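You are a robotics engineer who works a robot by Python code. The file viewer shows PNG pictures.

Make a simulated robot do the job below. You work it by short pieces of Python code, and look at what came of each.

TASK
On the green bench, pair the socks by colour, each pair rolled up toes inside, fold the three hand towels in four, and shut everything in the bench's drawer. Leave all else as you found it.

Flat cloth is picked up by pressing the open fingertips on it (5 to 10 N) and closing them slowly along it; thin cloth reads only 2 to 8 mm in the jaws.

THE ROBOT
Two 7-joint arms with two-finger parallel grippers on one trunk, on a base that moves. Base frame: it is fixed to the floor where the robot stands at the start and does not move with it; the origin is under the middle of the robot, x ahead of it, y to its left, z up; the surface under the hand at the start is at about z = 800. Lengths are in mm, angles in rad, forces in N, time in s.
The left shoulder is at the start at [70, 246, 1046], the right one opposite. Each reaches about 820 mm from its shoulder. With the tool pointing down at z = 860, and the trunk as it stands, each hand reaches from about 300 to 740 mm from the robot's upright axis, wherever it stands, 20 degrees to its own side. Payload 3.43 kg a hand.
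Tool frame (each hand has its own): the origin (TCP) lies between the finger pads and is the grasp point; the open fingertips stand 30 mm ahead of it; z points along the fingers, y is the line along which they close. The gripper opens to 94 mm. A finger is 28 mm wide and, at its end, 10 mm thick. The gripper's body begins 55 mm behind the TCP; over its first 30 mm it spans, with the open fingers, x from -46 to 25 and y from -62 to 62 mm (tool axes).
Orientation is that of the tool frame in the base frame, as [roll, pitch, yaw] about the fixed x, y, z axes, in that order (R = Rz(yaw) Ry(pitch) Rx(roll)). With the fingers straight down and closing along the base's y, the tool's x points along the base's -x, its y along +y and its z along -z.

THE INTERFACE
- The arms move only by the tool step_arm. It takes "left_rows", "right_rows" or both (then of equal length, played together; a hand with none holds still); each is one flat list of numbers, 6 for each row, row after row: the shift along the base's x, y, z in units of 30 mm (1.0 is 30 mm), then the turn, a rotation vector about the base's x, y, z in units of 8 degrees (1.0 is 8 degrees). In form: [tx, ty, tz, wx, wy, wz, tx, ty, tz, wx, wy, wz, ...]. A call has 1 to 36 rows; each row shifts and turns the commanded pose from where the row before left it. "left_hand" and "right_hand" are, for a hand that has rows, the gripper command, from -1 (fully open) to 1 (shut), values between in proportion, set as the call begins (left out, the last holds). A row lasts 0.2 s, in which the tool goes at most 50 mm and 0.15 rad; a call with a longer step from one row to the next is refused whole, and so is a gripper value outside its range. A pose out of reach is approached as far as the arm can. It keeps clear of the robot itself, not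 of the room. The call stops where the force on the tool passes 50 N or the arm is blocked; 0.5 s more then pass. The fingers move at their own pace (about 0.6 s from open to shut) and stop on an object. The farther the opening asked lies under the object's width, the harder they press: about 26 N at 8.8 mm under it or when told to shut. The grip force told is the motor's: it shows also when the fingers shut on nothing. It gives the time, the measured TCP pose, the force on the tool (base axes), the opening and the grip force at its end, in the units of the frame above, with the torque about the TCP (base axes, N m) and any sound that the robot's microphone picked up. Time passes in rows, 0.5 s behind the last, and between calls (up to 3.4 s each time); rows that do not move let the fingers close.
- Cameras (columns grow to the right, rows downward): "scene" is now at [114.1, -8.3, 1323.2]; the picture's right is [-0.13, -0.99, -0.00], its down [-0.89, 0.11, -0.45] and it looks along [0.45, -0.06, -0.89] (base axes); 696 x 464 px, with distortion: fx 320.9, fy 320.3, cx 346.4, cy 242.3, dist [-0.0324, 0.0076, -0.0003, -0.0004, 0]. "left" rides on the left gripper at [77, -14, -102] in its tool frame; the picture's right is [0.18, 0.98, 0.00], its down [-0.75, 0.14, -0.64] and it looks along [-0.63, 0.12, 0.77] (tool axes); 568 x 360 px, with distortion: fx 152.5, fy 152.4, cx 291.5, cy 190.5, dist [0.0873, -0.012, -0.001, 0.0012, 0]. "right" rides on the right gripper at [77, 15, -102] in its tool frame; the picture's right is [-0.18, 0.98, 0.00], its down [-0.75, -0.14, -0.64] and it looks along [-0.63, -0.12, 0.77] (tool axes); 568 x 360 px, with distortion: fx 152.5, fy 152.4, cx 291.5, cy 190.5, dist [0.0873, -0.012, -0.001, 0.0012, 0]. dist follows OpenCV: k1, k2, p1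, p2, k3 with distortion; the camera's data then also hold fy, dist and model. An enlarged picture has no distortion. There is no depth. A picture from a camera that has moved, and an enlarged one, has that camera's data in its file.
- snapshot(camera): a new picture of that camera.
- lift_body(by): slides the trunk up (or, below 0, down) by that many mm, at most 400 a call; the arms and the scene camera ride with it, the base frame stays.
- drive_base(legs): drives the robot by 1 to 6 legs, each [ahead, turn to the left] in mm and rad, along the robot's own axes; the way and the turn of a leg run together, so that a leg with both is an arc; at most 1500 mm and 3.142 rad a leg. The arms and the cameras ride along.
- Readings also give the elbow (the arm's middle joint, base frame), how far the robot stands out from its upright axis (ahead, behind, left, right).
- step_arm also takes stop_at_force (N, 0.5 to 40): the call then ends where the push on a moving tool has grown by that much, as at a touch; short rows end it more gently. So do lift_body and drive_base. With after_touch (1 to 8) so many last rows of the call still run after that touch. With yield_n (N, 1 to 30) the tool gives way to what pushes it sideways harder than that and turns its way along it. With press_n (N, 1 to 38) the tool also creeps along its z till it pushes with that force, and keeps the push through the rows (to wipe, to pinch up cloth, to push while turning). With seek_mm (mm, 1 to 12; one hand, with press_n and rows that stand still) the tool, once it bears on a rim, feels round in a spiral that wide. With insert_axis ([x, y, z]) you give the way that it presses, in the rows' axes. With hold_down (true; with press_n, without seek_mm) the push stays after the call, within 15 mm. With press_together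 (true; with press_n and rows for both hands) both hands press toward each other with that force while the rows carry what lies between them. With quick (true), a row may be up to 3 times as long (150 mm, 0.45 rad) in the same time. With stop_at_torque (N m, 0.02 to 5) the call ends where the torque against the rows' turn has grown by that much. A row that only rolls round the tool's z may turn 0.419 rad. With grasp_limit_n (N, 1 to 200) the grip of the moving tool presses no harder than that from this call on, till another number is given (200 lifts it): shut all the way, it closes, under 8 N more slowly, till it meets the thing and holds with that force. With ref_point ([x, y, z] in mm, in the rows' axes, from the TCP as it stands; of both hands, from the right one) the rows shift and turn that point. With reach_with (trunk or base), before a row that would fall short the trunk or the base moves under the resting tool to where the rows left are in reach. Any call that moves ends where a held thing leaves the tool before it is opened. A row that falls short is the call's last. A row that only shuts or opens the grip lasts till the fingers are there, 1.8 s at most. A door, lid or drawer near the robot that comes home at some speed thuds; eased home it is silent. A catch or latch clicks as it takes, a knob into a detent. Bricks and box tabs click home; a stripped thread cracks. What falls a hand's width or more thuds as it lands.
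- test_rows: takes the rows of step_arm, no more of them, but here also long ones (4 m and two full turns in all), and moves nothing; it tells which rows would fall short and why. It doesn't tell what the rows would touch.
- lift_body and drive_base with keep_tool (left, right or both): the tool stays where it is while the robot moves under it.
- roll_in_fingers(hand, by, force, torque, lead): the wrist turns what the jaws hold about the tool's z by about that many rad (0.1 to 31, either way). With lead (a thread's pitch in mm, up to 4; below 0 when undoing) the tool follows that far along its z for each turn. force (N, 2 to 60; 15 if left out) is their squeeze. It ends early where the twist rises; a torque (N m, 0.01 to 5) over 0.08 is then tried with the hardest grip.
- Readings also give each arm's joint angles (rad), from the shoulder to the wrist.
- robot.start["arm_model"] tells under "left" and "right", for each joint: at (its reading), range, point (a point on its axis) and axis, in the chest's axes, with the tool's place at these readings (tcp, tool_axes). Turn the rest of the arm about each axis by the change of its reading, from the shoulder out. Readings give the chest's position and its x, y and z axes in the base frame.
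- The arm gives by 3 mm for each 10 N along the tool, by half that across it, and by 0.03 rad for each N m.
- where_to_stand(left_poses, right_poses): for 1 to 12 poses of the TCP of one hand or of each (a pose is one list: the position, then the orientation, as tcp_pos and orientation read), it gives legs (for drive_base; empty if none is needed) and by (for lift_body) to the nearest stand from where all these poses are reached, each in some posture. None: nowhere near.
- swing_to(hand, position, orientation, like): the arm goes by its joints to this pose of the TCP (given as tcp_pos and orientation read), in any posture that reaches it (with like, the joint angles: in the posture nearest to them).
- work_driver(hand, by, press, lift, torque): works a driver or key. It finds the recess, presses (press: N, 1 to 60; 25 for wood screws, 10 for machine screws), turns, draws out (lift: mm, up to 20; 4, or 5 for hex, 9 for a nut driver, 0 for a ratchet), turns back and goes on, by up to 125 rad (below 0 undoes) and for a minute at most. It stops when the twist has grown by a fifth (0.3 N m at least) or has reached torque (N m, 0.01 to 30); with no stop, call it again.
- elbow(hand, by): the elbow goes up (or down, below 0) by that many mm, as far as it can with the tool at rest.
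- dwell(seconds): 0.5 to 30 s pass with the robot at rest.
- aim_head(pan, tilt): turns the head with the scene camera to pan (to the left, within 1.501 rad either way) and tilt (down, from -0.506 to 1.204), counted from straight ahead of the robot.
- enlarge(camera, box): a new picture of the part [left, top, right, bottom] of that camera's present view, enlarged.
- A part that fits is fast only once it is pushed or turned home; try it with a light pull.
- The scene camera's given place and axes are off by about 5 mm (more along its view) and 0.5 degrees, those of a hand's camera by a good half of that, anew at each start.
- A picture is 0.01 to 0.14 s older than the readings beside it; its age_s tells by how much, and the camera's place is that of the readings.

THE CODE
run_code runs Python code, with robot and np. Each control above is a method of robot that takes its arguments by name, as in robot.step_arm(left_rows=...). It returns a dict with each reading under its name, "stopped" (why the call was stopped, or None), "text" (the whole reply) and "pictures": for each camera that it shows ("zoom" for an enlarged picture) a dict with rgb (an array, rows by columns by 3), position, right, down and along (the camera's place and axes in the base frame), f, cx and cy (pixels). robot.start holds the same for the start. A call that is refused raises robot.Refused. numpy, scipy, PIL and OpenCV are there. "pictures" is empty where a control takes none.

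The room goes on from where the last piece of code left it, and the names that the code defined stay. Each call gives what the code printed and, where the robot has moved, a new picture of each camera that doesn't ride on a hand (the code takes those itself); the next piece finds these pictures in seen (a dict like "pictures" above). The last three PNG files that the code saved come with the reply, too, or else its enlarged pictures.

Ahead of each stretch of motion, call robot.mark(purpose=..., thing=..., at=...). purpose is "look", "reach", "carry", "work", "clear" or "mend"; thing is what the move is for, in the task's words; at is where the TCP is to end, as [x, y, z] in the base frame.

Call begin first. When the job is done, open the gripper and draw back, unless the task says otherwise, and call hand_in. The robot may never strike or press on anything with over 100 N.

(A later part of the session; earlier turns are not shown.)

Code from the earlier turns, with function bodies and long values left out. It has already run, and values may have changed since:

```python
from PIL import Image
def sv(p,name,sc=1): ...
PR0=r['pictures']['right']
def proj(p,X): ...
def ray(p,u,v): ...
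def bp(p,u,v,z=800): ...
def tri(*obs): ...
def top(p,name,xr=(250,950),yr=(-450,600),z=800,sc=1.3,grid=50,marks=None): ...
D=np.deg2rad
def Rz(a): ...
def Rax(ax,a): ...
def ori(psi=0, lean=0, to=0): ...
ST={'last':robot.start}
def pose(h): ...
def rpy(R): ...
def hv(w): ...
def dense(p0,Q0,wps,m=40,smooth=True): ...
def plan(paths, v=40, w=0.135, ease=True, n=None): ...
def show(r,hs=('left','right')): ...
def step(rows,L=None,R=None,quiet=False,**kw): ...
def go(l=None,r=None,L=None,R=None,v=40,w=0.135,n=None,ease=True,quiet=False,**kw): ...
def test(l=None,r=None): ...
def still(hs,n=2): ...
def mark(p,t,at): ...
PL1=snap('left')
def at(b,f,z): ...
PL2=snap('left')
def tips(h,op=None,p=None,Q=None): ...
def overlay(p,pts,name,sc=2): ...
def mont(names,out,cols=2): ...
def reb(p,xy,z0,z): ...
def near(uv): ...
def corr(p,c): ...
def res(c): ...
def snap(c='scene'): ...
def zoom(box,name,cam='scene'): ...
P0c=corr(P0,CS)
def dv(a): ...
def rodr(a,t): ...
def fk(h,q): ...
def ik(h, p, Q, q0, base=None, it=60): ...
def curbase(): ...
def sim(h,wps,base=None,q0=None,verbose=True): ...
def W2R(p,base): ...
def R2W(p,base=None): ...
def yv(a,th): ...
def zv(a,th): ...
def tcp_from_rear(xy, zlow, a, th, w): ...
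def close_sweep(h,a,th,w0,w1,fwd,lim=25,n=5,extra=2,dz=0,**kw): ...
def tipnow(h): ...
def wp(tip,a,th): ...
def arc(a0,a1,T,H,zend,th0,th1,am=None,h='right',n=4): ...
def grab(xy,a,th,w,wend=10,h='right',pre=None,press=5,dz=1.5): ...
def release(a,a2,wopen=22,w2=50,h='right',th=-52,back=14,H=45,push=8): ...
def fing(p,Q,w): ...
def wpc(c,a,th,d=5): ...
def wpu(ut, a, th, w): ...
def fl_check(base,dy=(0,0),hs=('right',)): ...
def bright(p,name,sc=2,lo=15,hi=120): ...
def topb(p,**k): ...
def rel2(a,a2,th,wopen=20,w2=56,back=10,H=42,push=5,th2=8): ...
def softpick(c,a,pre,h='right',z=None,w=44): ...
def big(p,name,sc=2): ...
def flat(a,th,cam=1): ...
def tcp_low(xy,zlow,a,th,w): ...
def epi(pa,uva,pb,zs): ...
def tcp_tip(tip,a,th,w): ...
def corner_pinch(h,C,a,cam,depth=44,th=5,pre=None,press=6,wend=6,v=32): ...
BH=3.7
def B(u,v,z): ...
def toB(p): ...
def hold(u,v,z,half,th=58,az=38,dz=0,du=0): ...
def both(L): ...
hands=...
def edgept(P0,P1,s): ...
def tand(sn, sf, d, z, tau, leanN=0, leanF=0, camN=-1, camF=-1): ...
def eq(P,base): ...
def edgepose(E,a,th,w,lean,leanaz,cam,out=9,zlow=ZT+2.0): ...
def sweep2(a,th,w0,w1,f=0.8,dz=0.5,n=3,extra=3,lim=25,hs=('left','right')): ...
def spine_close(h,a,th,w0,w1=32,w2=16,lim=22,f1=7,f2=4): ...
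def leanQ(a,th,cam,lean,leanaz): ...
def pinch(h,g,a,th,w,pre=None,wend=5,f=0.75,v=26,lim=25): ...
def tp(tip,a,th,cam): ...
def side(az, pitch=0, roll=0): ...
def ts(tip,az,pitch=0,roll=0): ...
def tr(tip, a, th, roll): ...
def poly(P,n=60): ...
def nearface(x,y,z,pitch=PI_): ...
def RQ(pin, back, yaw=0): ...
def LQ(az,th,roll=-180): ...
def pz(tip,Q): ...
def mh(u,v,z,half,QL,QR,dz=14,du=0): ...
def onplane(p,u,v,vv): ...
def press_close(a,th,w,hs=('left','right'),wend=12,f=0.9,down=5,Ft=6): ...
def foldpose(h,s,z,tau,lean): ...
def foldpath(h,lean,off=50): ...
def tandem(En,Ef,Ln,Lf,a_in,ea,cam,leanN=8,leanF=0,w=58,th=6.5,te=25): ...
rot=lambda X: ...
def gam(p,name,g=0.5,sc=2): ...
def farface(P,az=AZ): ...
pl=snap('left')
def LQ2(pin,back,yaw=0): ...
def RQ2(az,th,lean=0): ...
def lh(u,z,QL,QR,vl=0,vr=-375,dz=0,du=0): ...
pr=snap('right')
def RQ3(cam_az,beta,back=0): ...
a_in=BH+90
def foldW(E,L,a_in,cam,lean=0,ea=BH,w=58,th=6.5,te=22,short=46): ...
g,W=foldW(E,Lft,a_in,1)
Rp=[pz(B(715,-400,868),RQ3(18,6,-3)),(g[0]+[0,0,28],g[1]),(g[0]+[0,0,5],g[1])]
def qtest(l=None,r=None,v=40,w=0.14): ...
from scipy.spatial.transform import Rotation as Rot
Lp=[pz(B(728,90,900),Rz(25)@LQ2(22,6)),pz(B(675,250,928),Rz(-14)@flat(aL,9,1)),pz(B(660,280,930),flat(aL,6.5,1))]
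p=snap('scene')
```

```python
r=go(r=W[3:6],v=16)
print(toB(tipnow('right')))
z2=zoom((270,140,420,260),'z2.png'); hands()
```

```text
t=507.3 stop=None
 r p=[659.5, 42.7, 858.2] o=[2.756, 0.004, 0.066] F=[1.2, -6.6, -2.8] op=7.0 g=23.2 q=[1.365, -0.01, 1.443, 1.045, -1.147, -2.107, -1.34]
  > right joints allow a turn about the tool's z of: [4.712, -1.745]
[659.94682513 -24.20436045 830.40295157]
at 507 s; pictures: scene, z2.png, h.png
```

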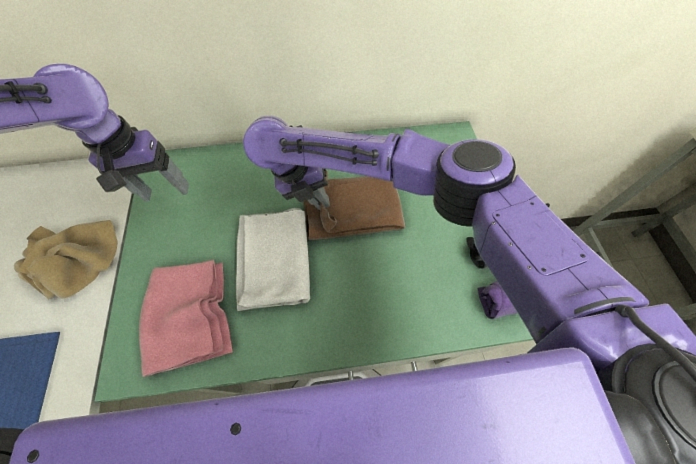

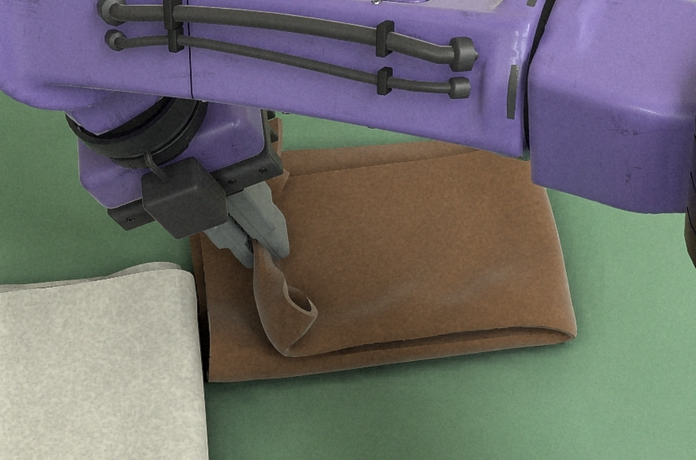

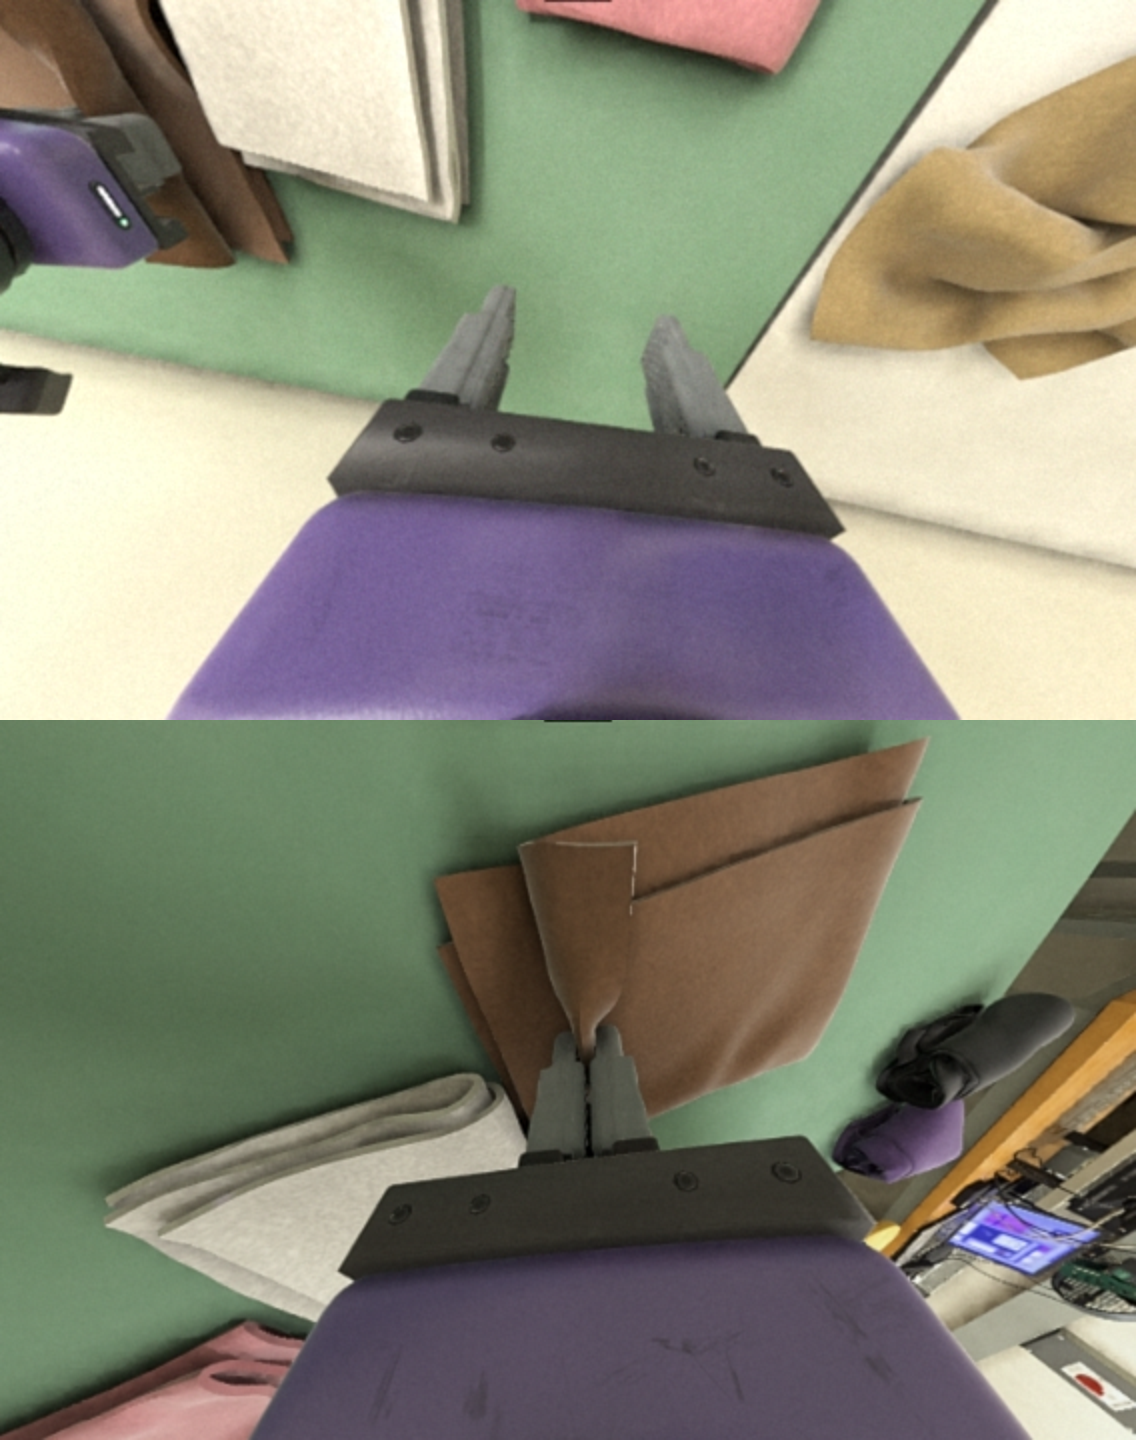

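```python
print('spine',toB(bp(z2,575,335,808)),toB(bp(pr,922/2,(798-720)/2,812)))
Ws=[pz(B(659,0,832),leanQ(a_in,-14,1,0,BH)),pz(B(659,27,835),leanQ(a_in,-5,1,0,BH)),pz(B(655,34,872),leanQ(a_in,0,1,0,BH))]
t=qtest(r=Ws); print(t)
if t.startswith('every'):
    mark('clear','brown towel',Ws[-1][0])
    step(still(('right',),2),R=34,quiet=True)
    r=go(r=Ws,v=12)
    z2=zoom((270,140,420,260),'z2.png'); hands()
```

```text
spine [ 585.18915319 -199.05168523  808.        ] [ 713.9454158  -224.54926421  812.        ]
every row is in reach
t=510.2 stop=None
 r p=[651.3, 89.1, 902.0] o=[3.14, -0.009, 0.065] F=[0.2, -6.6, -3.8] op=34.0 g=0.1 q=[1.356, 0.124, 1.632, 1.253, -1.201, -1.861, -1.433]
  > right joints allow a turn about the tool's z of: [5.061, -1.571]
at 510 s; pictures: scene, z2.png, h.png
```

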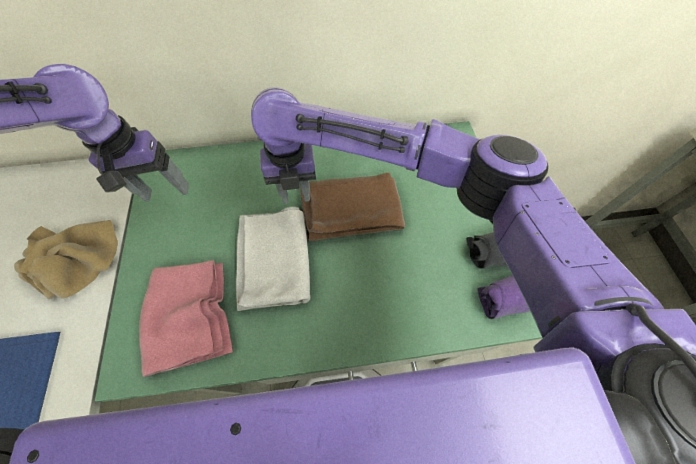

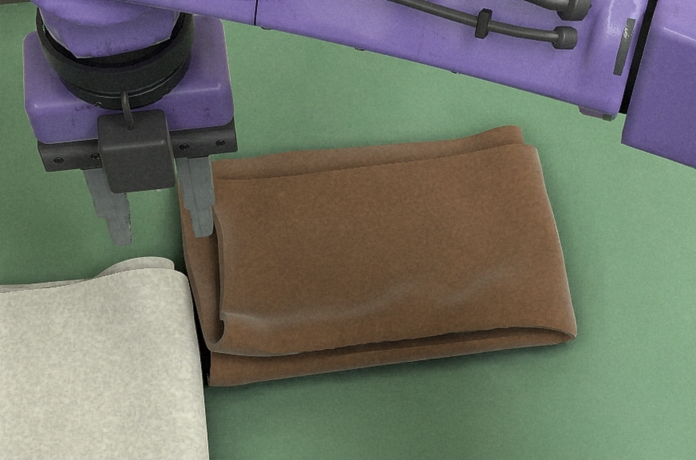

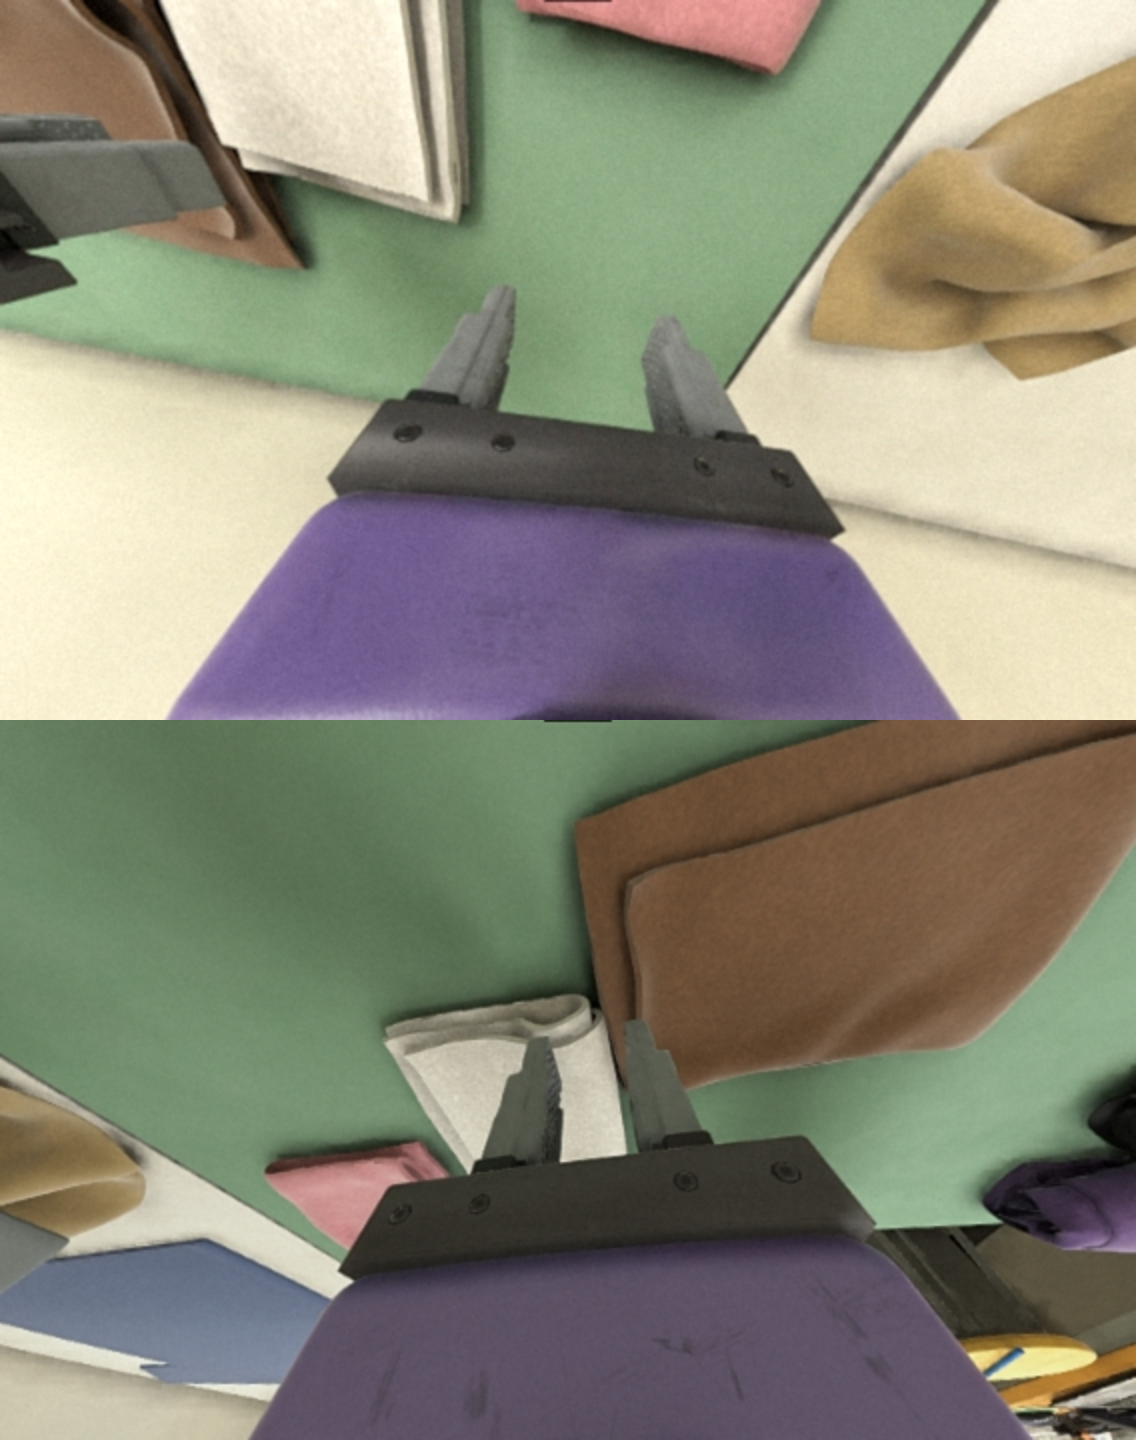

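```python
za=zoom((260,30,380,200),'z1.png','right')
zb=zoom((60,10,180,150),'z2.png','left')
for nm,uv,z in[('L3 corner',(577,820),809),('L4 a',(627,880),814),('L4 b',(655,866),813),('L4 edge',(640,1000),816),('L3 edge',(597,1000),810)]:
    print(nm,toB(bp(pr,uv[0]/2,(uv[1]-720)/2,z)).round(0))
z3=zoom((270,330,480,410),'z3.png')
```

```text
L3 corner [738.  21. 809.]
L4 a [713.   1. 814.]
L4 b [716. -13. 813.]
L4 edge [654.  -2. 816.]
L3 edge [656.  24. 810.]
at 510 s; pictures: z1.png, z2.png, z3.png
```

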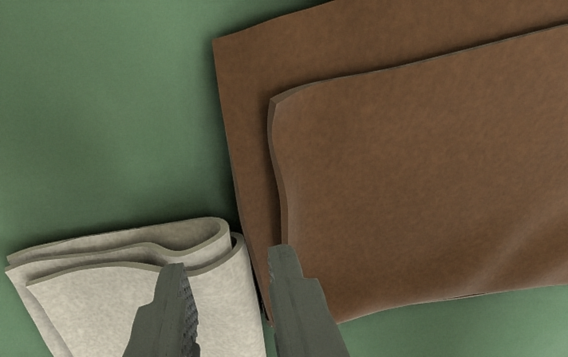

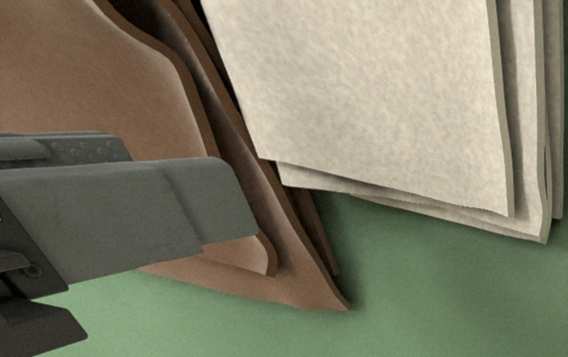

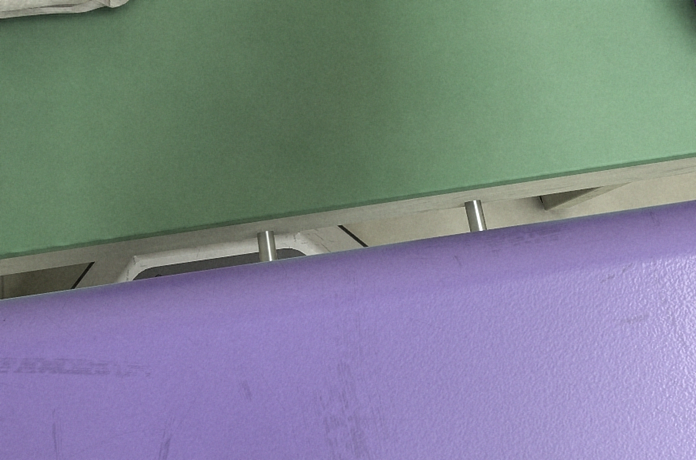

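```python
print('white loop',toB(tri((za,222,225),(zb,281,184))[0] if isinstance(tri((za,222,225),(zb,281,184)),tuple) else tri((za,222,225),(zb,281,184))))
for nm,uv,z in[('w1',(225,222),803),('w1',(225,222),815),('w2',(238,236),820),('w3',(140,228),803)]:
    print(nm,toB(bp(za,*uv,z)).round(0))
for nm,uv,z in[('w far-right',(281,184),815),('w far-right',(281,184),820),('w top corner',(258,157),824),('L1',(340,274),803),('L3',(350,309),809)]:
    print(nm,toB(bp(zb,*uv,z)).round(0))
top(pr,'t2.png',xr=(560,800),yr=(-180,200),sc=3,z=812,grid=20)
top(pl,'t1.png',xr=(560,800),yr=(-180,200),sc=3,z=812,grid=20)
```

```text
white loop [659.76219171  31.65621397 822.10514375]
w1 [656.  32. 803.]
w1 [660.  31. 815.]
w2 [653.  25. 820.]
w3 [662.  83. 803.]
w far-right [660.  22. 815.]
w far-right [659.  28. 820.]
w top corner [647.  25. 824.]
L1 [711.  26. 803.]
L3 [731.  30. 809.]
at 510 s; pictures: t2.png, t1.png
```

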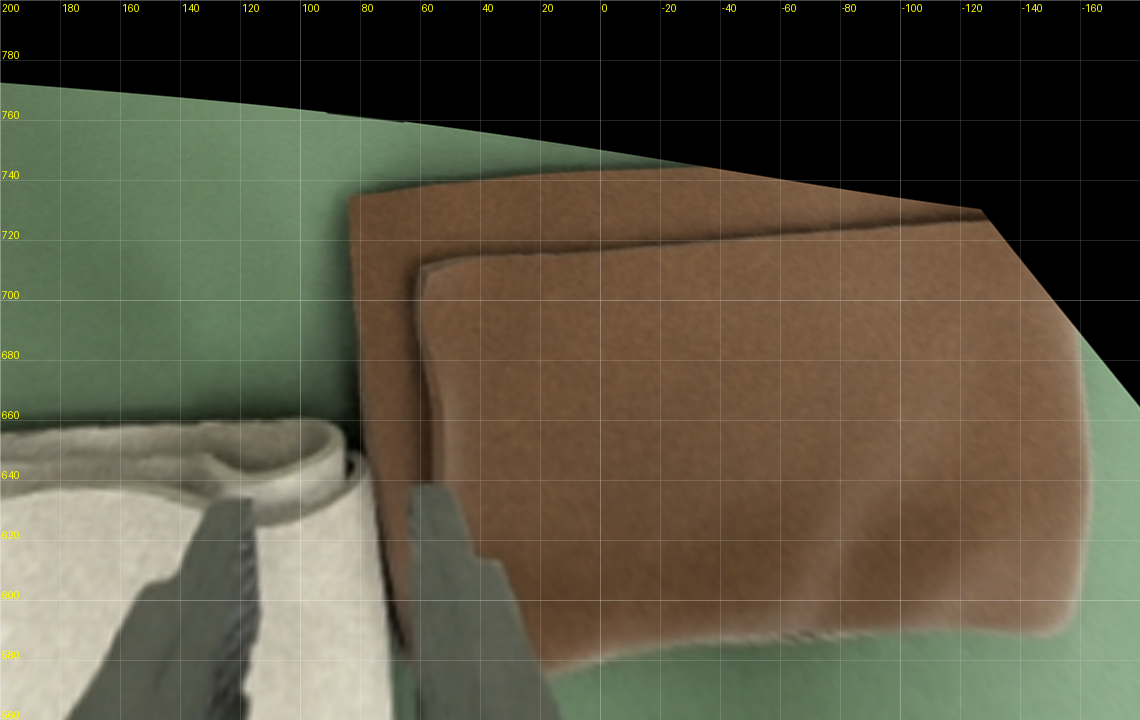

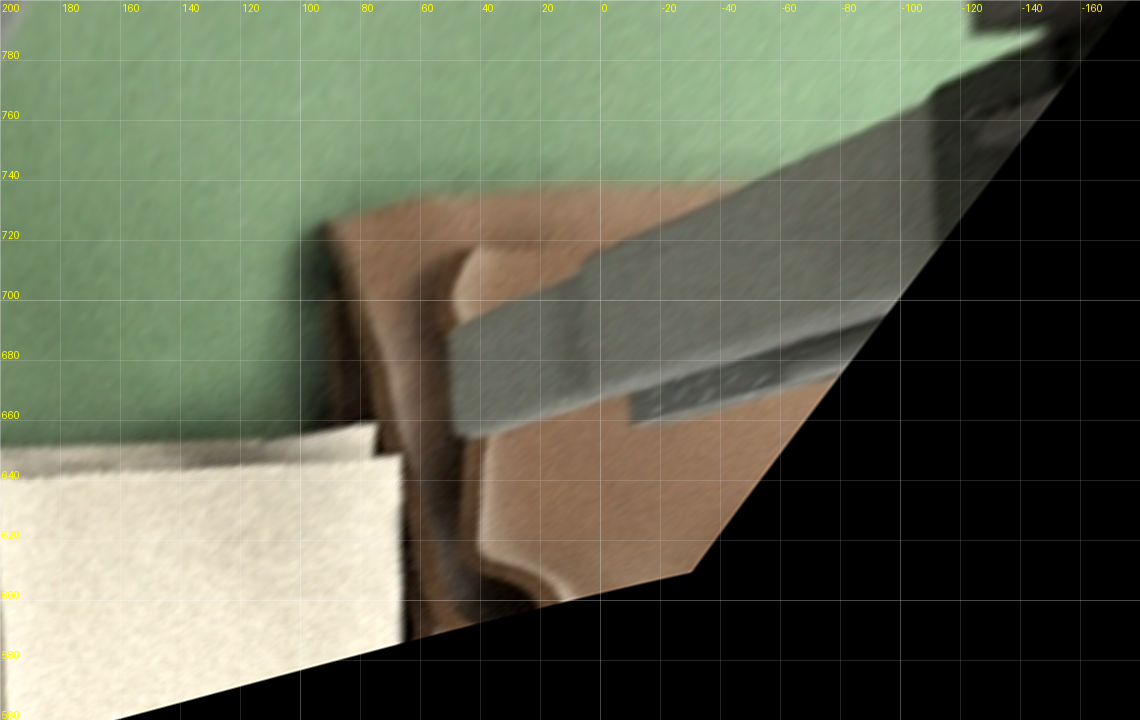

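```python
big(P0c,'a.png',2)
im=Image.new('RGB',(1136,1440)); 
im.paste(Image.fromarray(PL1['rgb'].astype(np.uint8)).resize((1136,720),Image.BICUBIC),(0,0)); im.paste(Image.fromarray(PR0['rgb'].astype(np.uint8)).resize((1136,720),Image.BICUBIC),(0,720)); im.save('b.png')
big(PL2,'c.png',2)
print({k:v for k,v in ST['last'].items() if k not in('pictures','text')})
```

```text
{'stopped': None, 'time_s': 510.2, 'left_tcp_pos': [640.2, 338.3, 959.6], 'left_orientation': [-3.025, 0.0, -3.084], 'left_ft_force': [-0.7, 2.9, -3.7], 'left_torque': [-0.41, -0.18, -0.05], 'left_opening': 66.0, 'left_grasp_force': 0.1, 'left_joint angles': [2.328, 0.684, 0.435, 1.67, -0.532, -1.133, 0.712], 'left_elbow': [361.0, 456.0, 1310.0], 'right_tcp_pos': [651.3, 89.1, 902.0], 'right_orientation': [3.14, -0.009, 0.065], 'right_ft_force': [0.2, -6.6, -3.8], 'right_torque': [0.98, 0.08, -0.1], 'right_opening': 34.0, 'right_grasp_force': 0.1, 'right_joint angles': [1.356, 0.124, 1.632, 1.253, -1.201, -1.861, -1.433], 'right_elbow': [497.0, -209.0, 1110.0], "right joints allow a turn about the tool's z of": [5.061, -1.571], 'trunk travel left (down, up)': [-750.0, 90.0], 'robot x, y, heading': [128.9, 21.2, 0.056], 'stands out': [630.0, 270.0, 500.0, 320.0], 'chest position': [128.1, 22.7, 1170.1], 'chest axes': [[0.9983, 0.0577, -0.0001], [-0.0577, 0.9983, 0.0001], [0.0001, -0.0001, 1.0]], 'head pan, tilt': [-0.127, 1.105]}
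at 510 s; pictures: a.png, b.png, c.png
```

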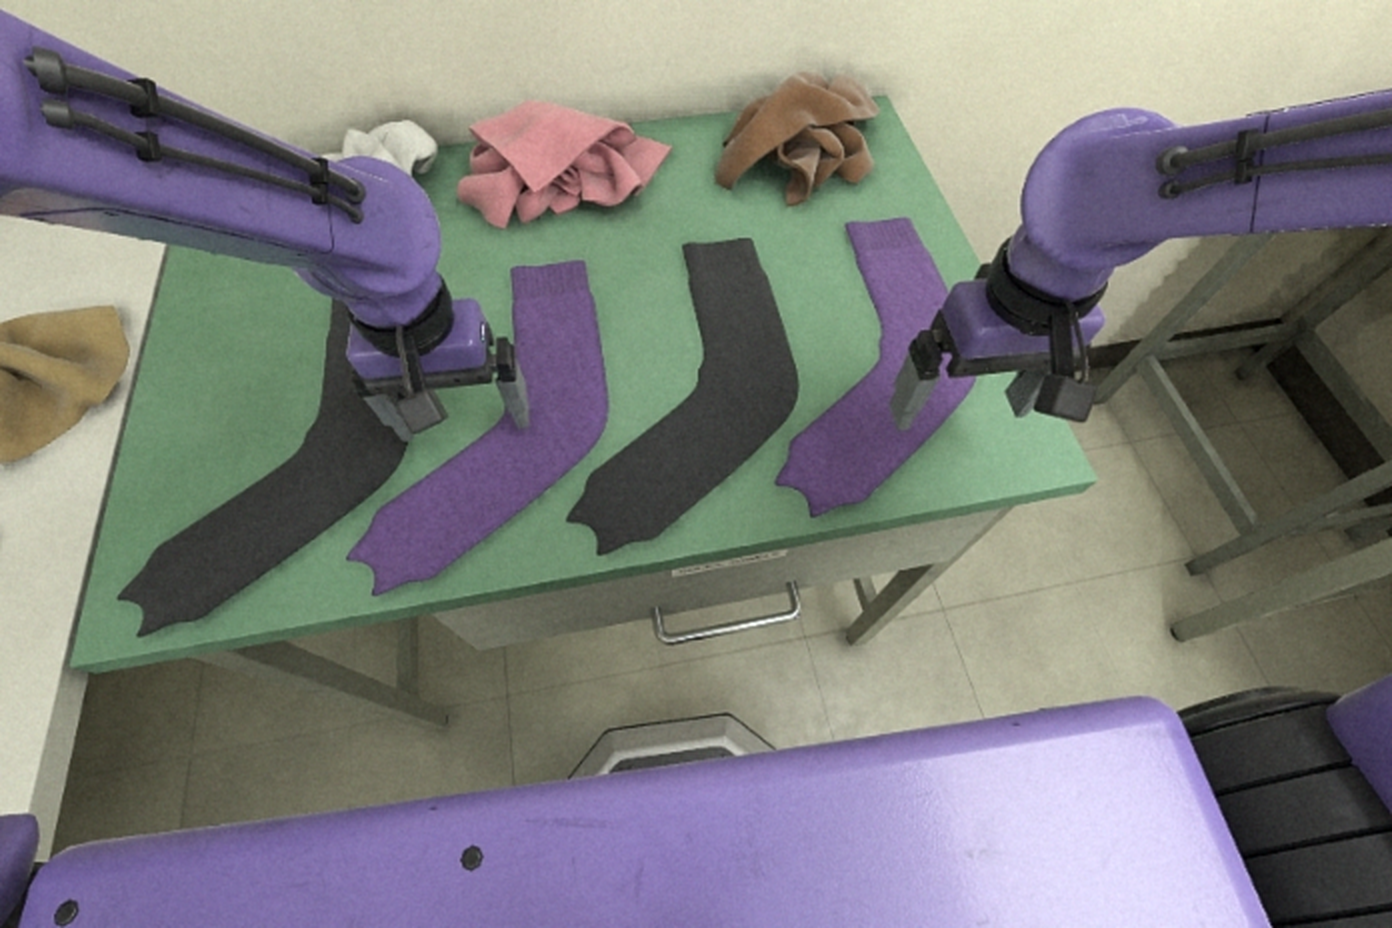

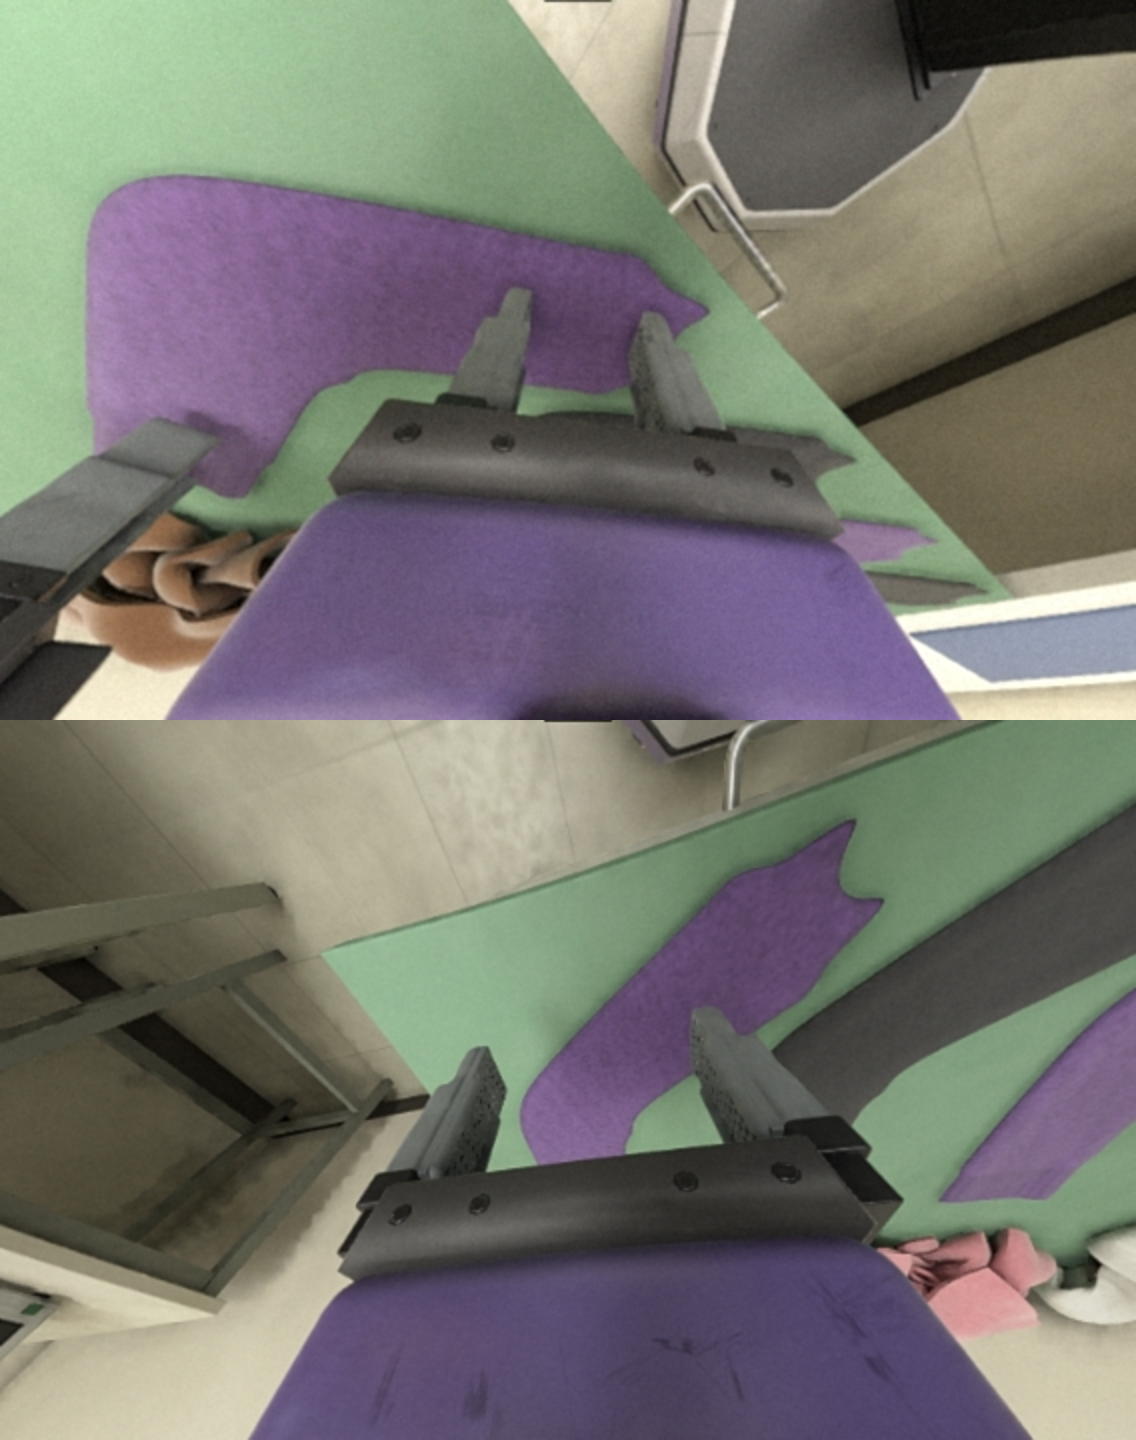

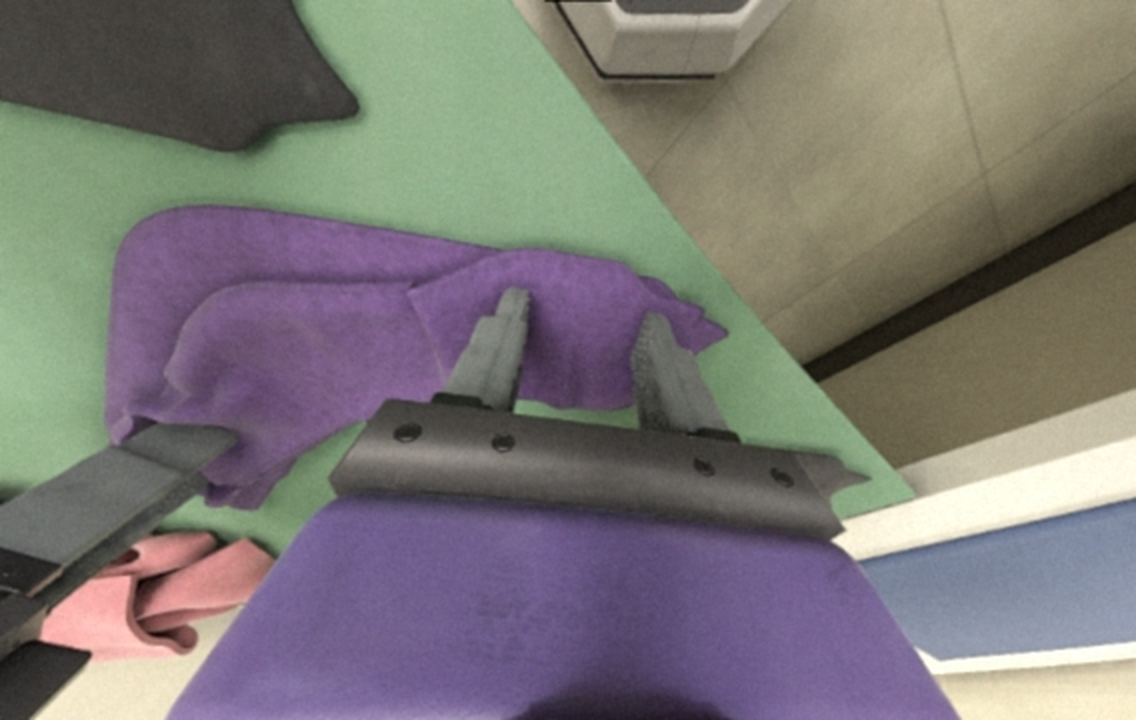

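```python
def T3(*a):
    t=tri(*a); return t
hl=T3((P0c,665/2,640/2),(PL1,783/2,298/2)); hr=T3((P0c,799/2,613/2),(PL1,704/2,186/2))
print(hl,hr)
hl_=hl[0] if isinstance(hl,tuple) else hl; hr_=hr[0] if isinstance(hr,tuple) else hr
print(toB(hl_),toB(hr_))
zb_=(hl_[2]+hr_[2])/2
print('post feet',toB(bp(P0c,657/2,609/2,zb_)),toB(bp(P0c,790/2,584/2,zb_)))
def onu(p,px,py,u):
    o=p['position']; d=ray(p,px,py); d=d[1] if isinstance(d,tuple) else d
    s=(u-toB(o)[0])/(d@dv(BH)); return o+s*d
uf=toB(bp(P0c,657/2,609/2,zb_))[0]
for nm,uv in[('bl',(480,650)),('br',(955,560)),('tl',(432,616)),('tr',(1008,510))]:
    print(nm,toB(onu(P0c,uv[0]/2,uv[1]/2,uf)).round(0))
print('edge bottom',toB(onu(P0c,1095/2,492/2,308)))
```

```text
(array([280.37665373, -11.44836949, 644.73286407]), [0.8417497294040742, 0.8417497294041539]) (array([ 288.20405733, -155.53660757,  650.37170016]), [0.18354208618843348, 0.18354208618844933])
[278.21453204 -42.4907624  644.73286407] [ 276.72727375 -186.78378601  650.37170016]
post feet [310.91189595 -40.24218516 647.55228212] [ 310.58873685 -186.35611788  647.55228212]
bl [311. 154. 618.]
br [ 311. -391.  615.]
tl [311. 158. 754.]
tr [ 311. -391.  753.]
edge bottom [ 308.         -476.37259187  765.67185347]
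at 510 s; pictures: none, as the robot has not moved
```

```python
def packpose(I,a,w,hin,cam,lean=0,leanaz=0,thmax=20,zo=799.3):
    # I: xy of the inner pad's tip; inner finger's lowest point at hin, outer one on the bench
    th=min(thmax,np.degrees(np.arcsin(min(1,(hin-zo)/(w+10)))))
    Q=leanQ(a,th,cam,lean,leanaz); yd=Q[:,1]*np.sign(Q[:,1]@dv(a))
    t=np.array([I[0],I[1],0.])-yd*w/2; t[2]=0
    g=t-30*Q[:,2]
    T=tips('left',w,g,Q); inner=T[(T-t)@yd>0] if False else T[np.argsort(T@yd)[4:]]
    g[2]+=hin-inner[:,2].min()
    return g,Q
aL=BH-90
Ib=B(680,-39,0)
gb=packpose(Ib,aL,74,812.5,1)
for w_,h_ in[(74,812.5),(52,812),(32,811.5),(16,811)]:
    P=packpose(Ib,aL,w_,h_,1); T=tips('left',w_,*P); print(w_,np.round([toB(t) for t in T[[0,2,4,6]]],1).tolist())
def HQ(pitch,az=BH):   # fingers toward az, pitched down, closing in the vertical plane, camera to the right
    return side(az,-pitch,-90)
print(HQ(55).round(2))
Lp=[pz(B(672,140,900),gb[1]),(gb[0]+[0,6,40],gb[1]),(gb[0]+[0,0,7],gb[1])]
Rp=[pz(B(620,-110,915),Rz(-40)@leanQ(a_in,0,1,10,BH)),pz(B(570,-190,930),Rz(18)@HQ(68)),pz(B(545,-210,930),HQ(62))]
print(qtest(l=Lp,r=Rp))
```

```text
74 [[694.0, -39.0, 812.5], [694.0, -48.9, 814.1], [694.0, 34.1, 800.9], [694.0, 44.0, 799.3]]
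52 [[694.0, -39.0, 812.0], [694.0, -48.8, 814.0], [694.0, 11.9, 801.3], [694.0, 21.7, 799.3]]
32 [[694.0, -39.0, 811.5], [694.0, -48.6, 814.4], [694.0, -8.4, 802.2], [694.0, 1.2, 799.3]]
16 [[694.0, -39.0, 811.0], [694.0, -48.4, 814.4], [694.0, -24.0, 805.5], [694.0, -14.6, 802.1]]
[[ 0.06 -0.82  0.57]
 [-1.   -0.05  0.04]
 [ 0.   -0.57 -0.82]]
every row is in reach
at 510 s; pictures: scene
```

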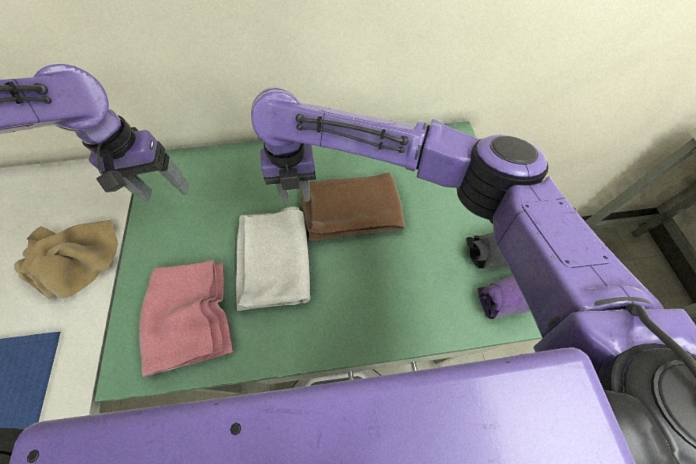

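```python
mark('reach','brown towel',gb[0])
r=go(l=Lp,r=Rp,L=74,R=34,v=30)
hands(); z2=zoom((250,150,420,270),'z2.png')
```

```text
t=513.5 stop=None
 l p=[678.7, 59.2, 843.2] o=[-2.986, -0.005, -3.077] F=[-1.1, 3.0, -3.3] op=74.0 g=0.1 q=[1.845, -0.017, 0.658, 1.225, -0.459, -0.915, 0.991]
 r p=[544.8, -161.5, 956.0] o=[-2.655, 0.003, -1.504] F=[-0.3, -5.0, -3.2] op=34.0 g=0.1 q=[1.445, 1.279, 1.511, 2.512, -1.73, -1.602, 0.209]
  > left joints allow a turn about the tool's z of: [4.363, -2.443] | right joints allow a turn about the tool's z of: [0.0, 0.0]
at 513 s; pictures: scene, h.png, z2.png
```

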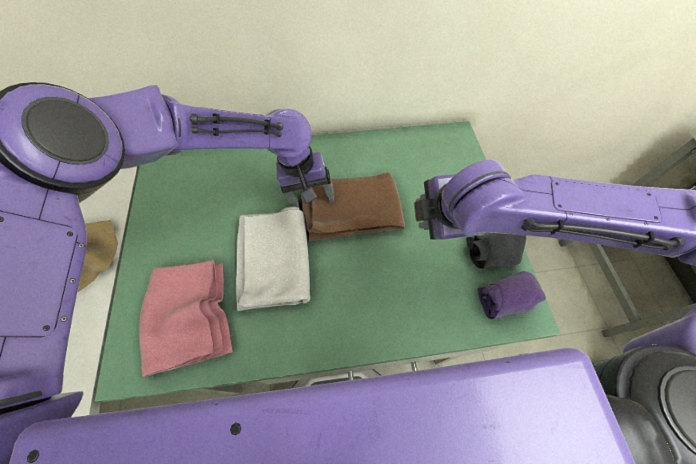

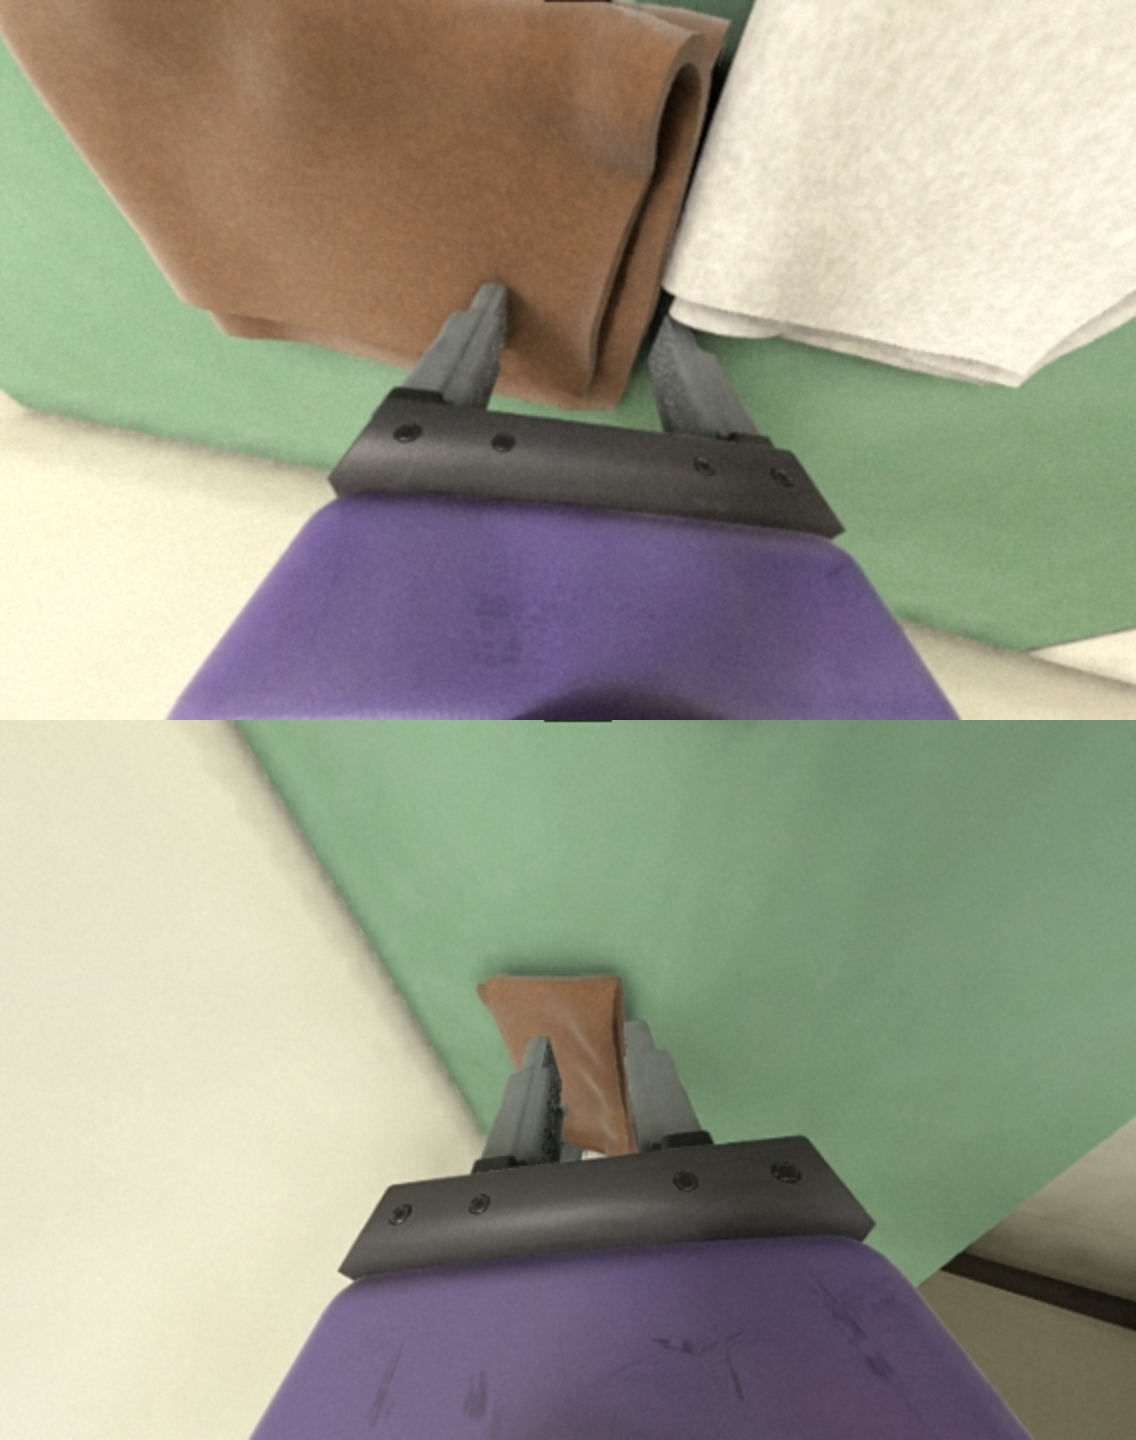

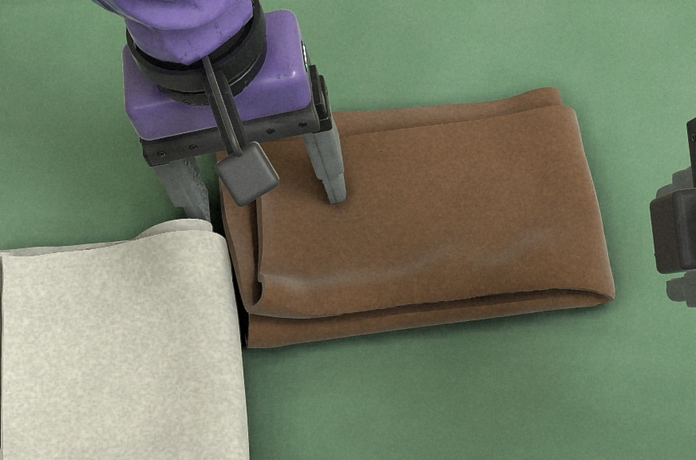

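```python
def rows_to(h,P0,P1,n,nstill=0):
    dp=(P1[0]-P0[0])/n/30; dq=Rot.from_matrix(P1[1]@P0[1].T).as_rotvec()/n/D(8)
    return np.array([np.r_[dp,dq]]*n+[np.zeros(6)]*nstill)
def pack_press(h,P,down=7):
    F0=np.array(ST['last'][h+'_ft_force'])
    r=step({h:np.array([[0,0,-down/30,0,0,0],[0]*6])},quiet=True)
    dF=np.array(r[h+'_ft_force'])-F0; T=tips(h); print('low',T[:4,2].min().round(1),T[4:,2].min().round(1),dF.round(1))
    return F0,dF
def pack_close(h,I,a,cam,F0,stages=((74,812.5),(52,812),(32,811.5),(16,811)),dz=0,lim=25,**kw):
    k=h[0].upper(); Pp=packpose(I,a,*stages[0],cam,**kw)
    for i,(w_,h_) in enumerate(stages[1:]):
        P=packpose(I,a,w_,h_+dz,cam,**kw); last=(i==len(stages)-2)
        r=step({h:rows_to(h,Pp,P,2,2 if last else 0)},**{k:0 if last else w_},grasp_limit_n=lim,quiet=not last); Pp=P
        T=tips(h); print(w_,r[h+'_opening'],T[:4,2].min().round(1),T[4:,2].min().round(1),(np.array(r[h+'_ft_force'])-F0).round(1))
    return r
F0,dF=pack_press('left',gb)
```

```text
low 814.0 800.8 [-0.3  0.6  1.7]
at 514 s; pictures: scene
```

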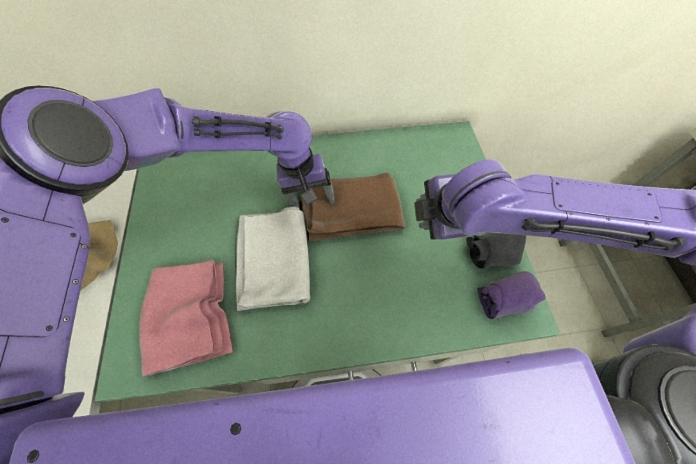

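```python
r=pack_close('left',Ib,aL,1,F0,dz=-1.5)
hands(); z2=zoom((250,150,420,270),'z2.png')
```

```text
52 51.6 812.4 801.3 [1.  3.6 3.1]
32 32.0 812.1 801.5 [0.1 5.1 3.6]
t=517.4 stop=None
 l p=[680.8, 39.3, 838.6] o=[-2.796, 0.005, -3.072] F=[-0.1, 8.4, 2.8] op=13.9 g=25.3 q=[1.778, 0.065, 0.737, 1.241, -0.456, -0.775, 0.853]
  > left joints allow a turn about the tool's z of: [4.189, -2.793]
16 13.9 812.7 804.6 [1.  5.4 6.1]
at 517 s; pictures: scene, h.png, z2.png
```

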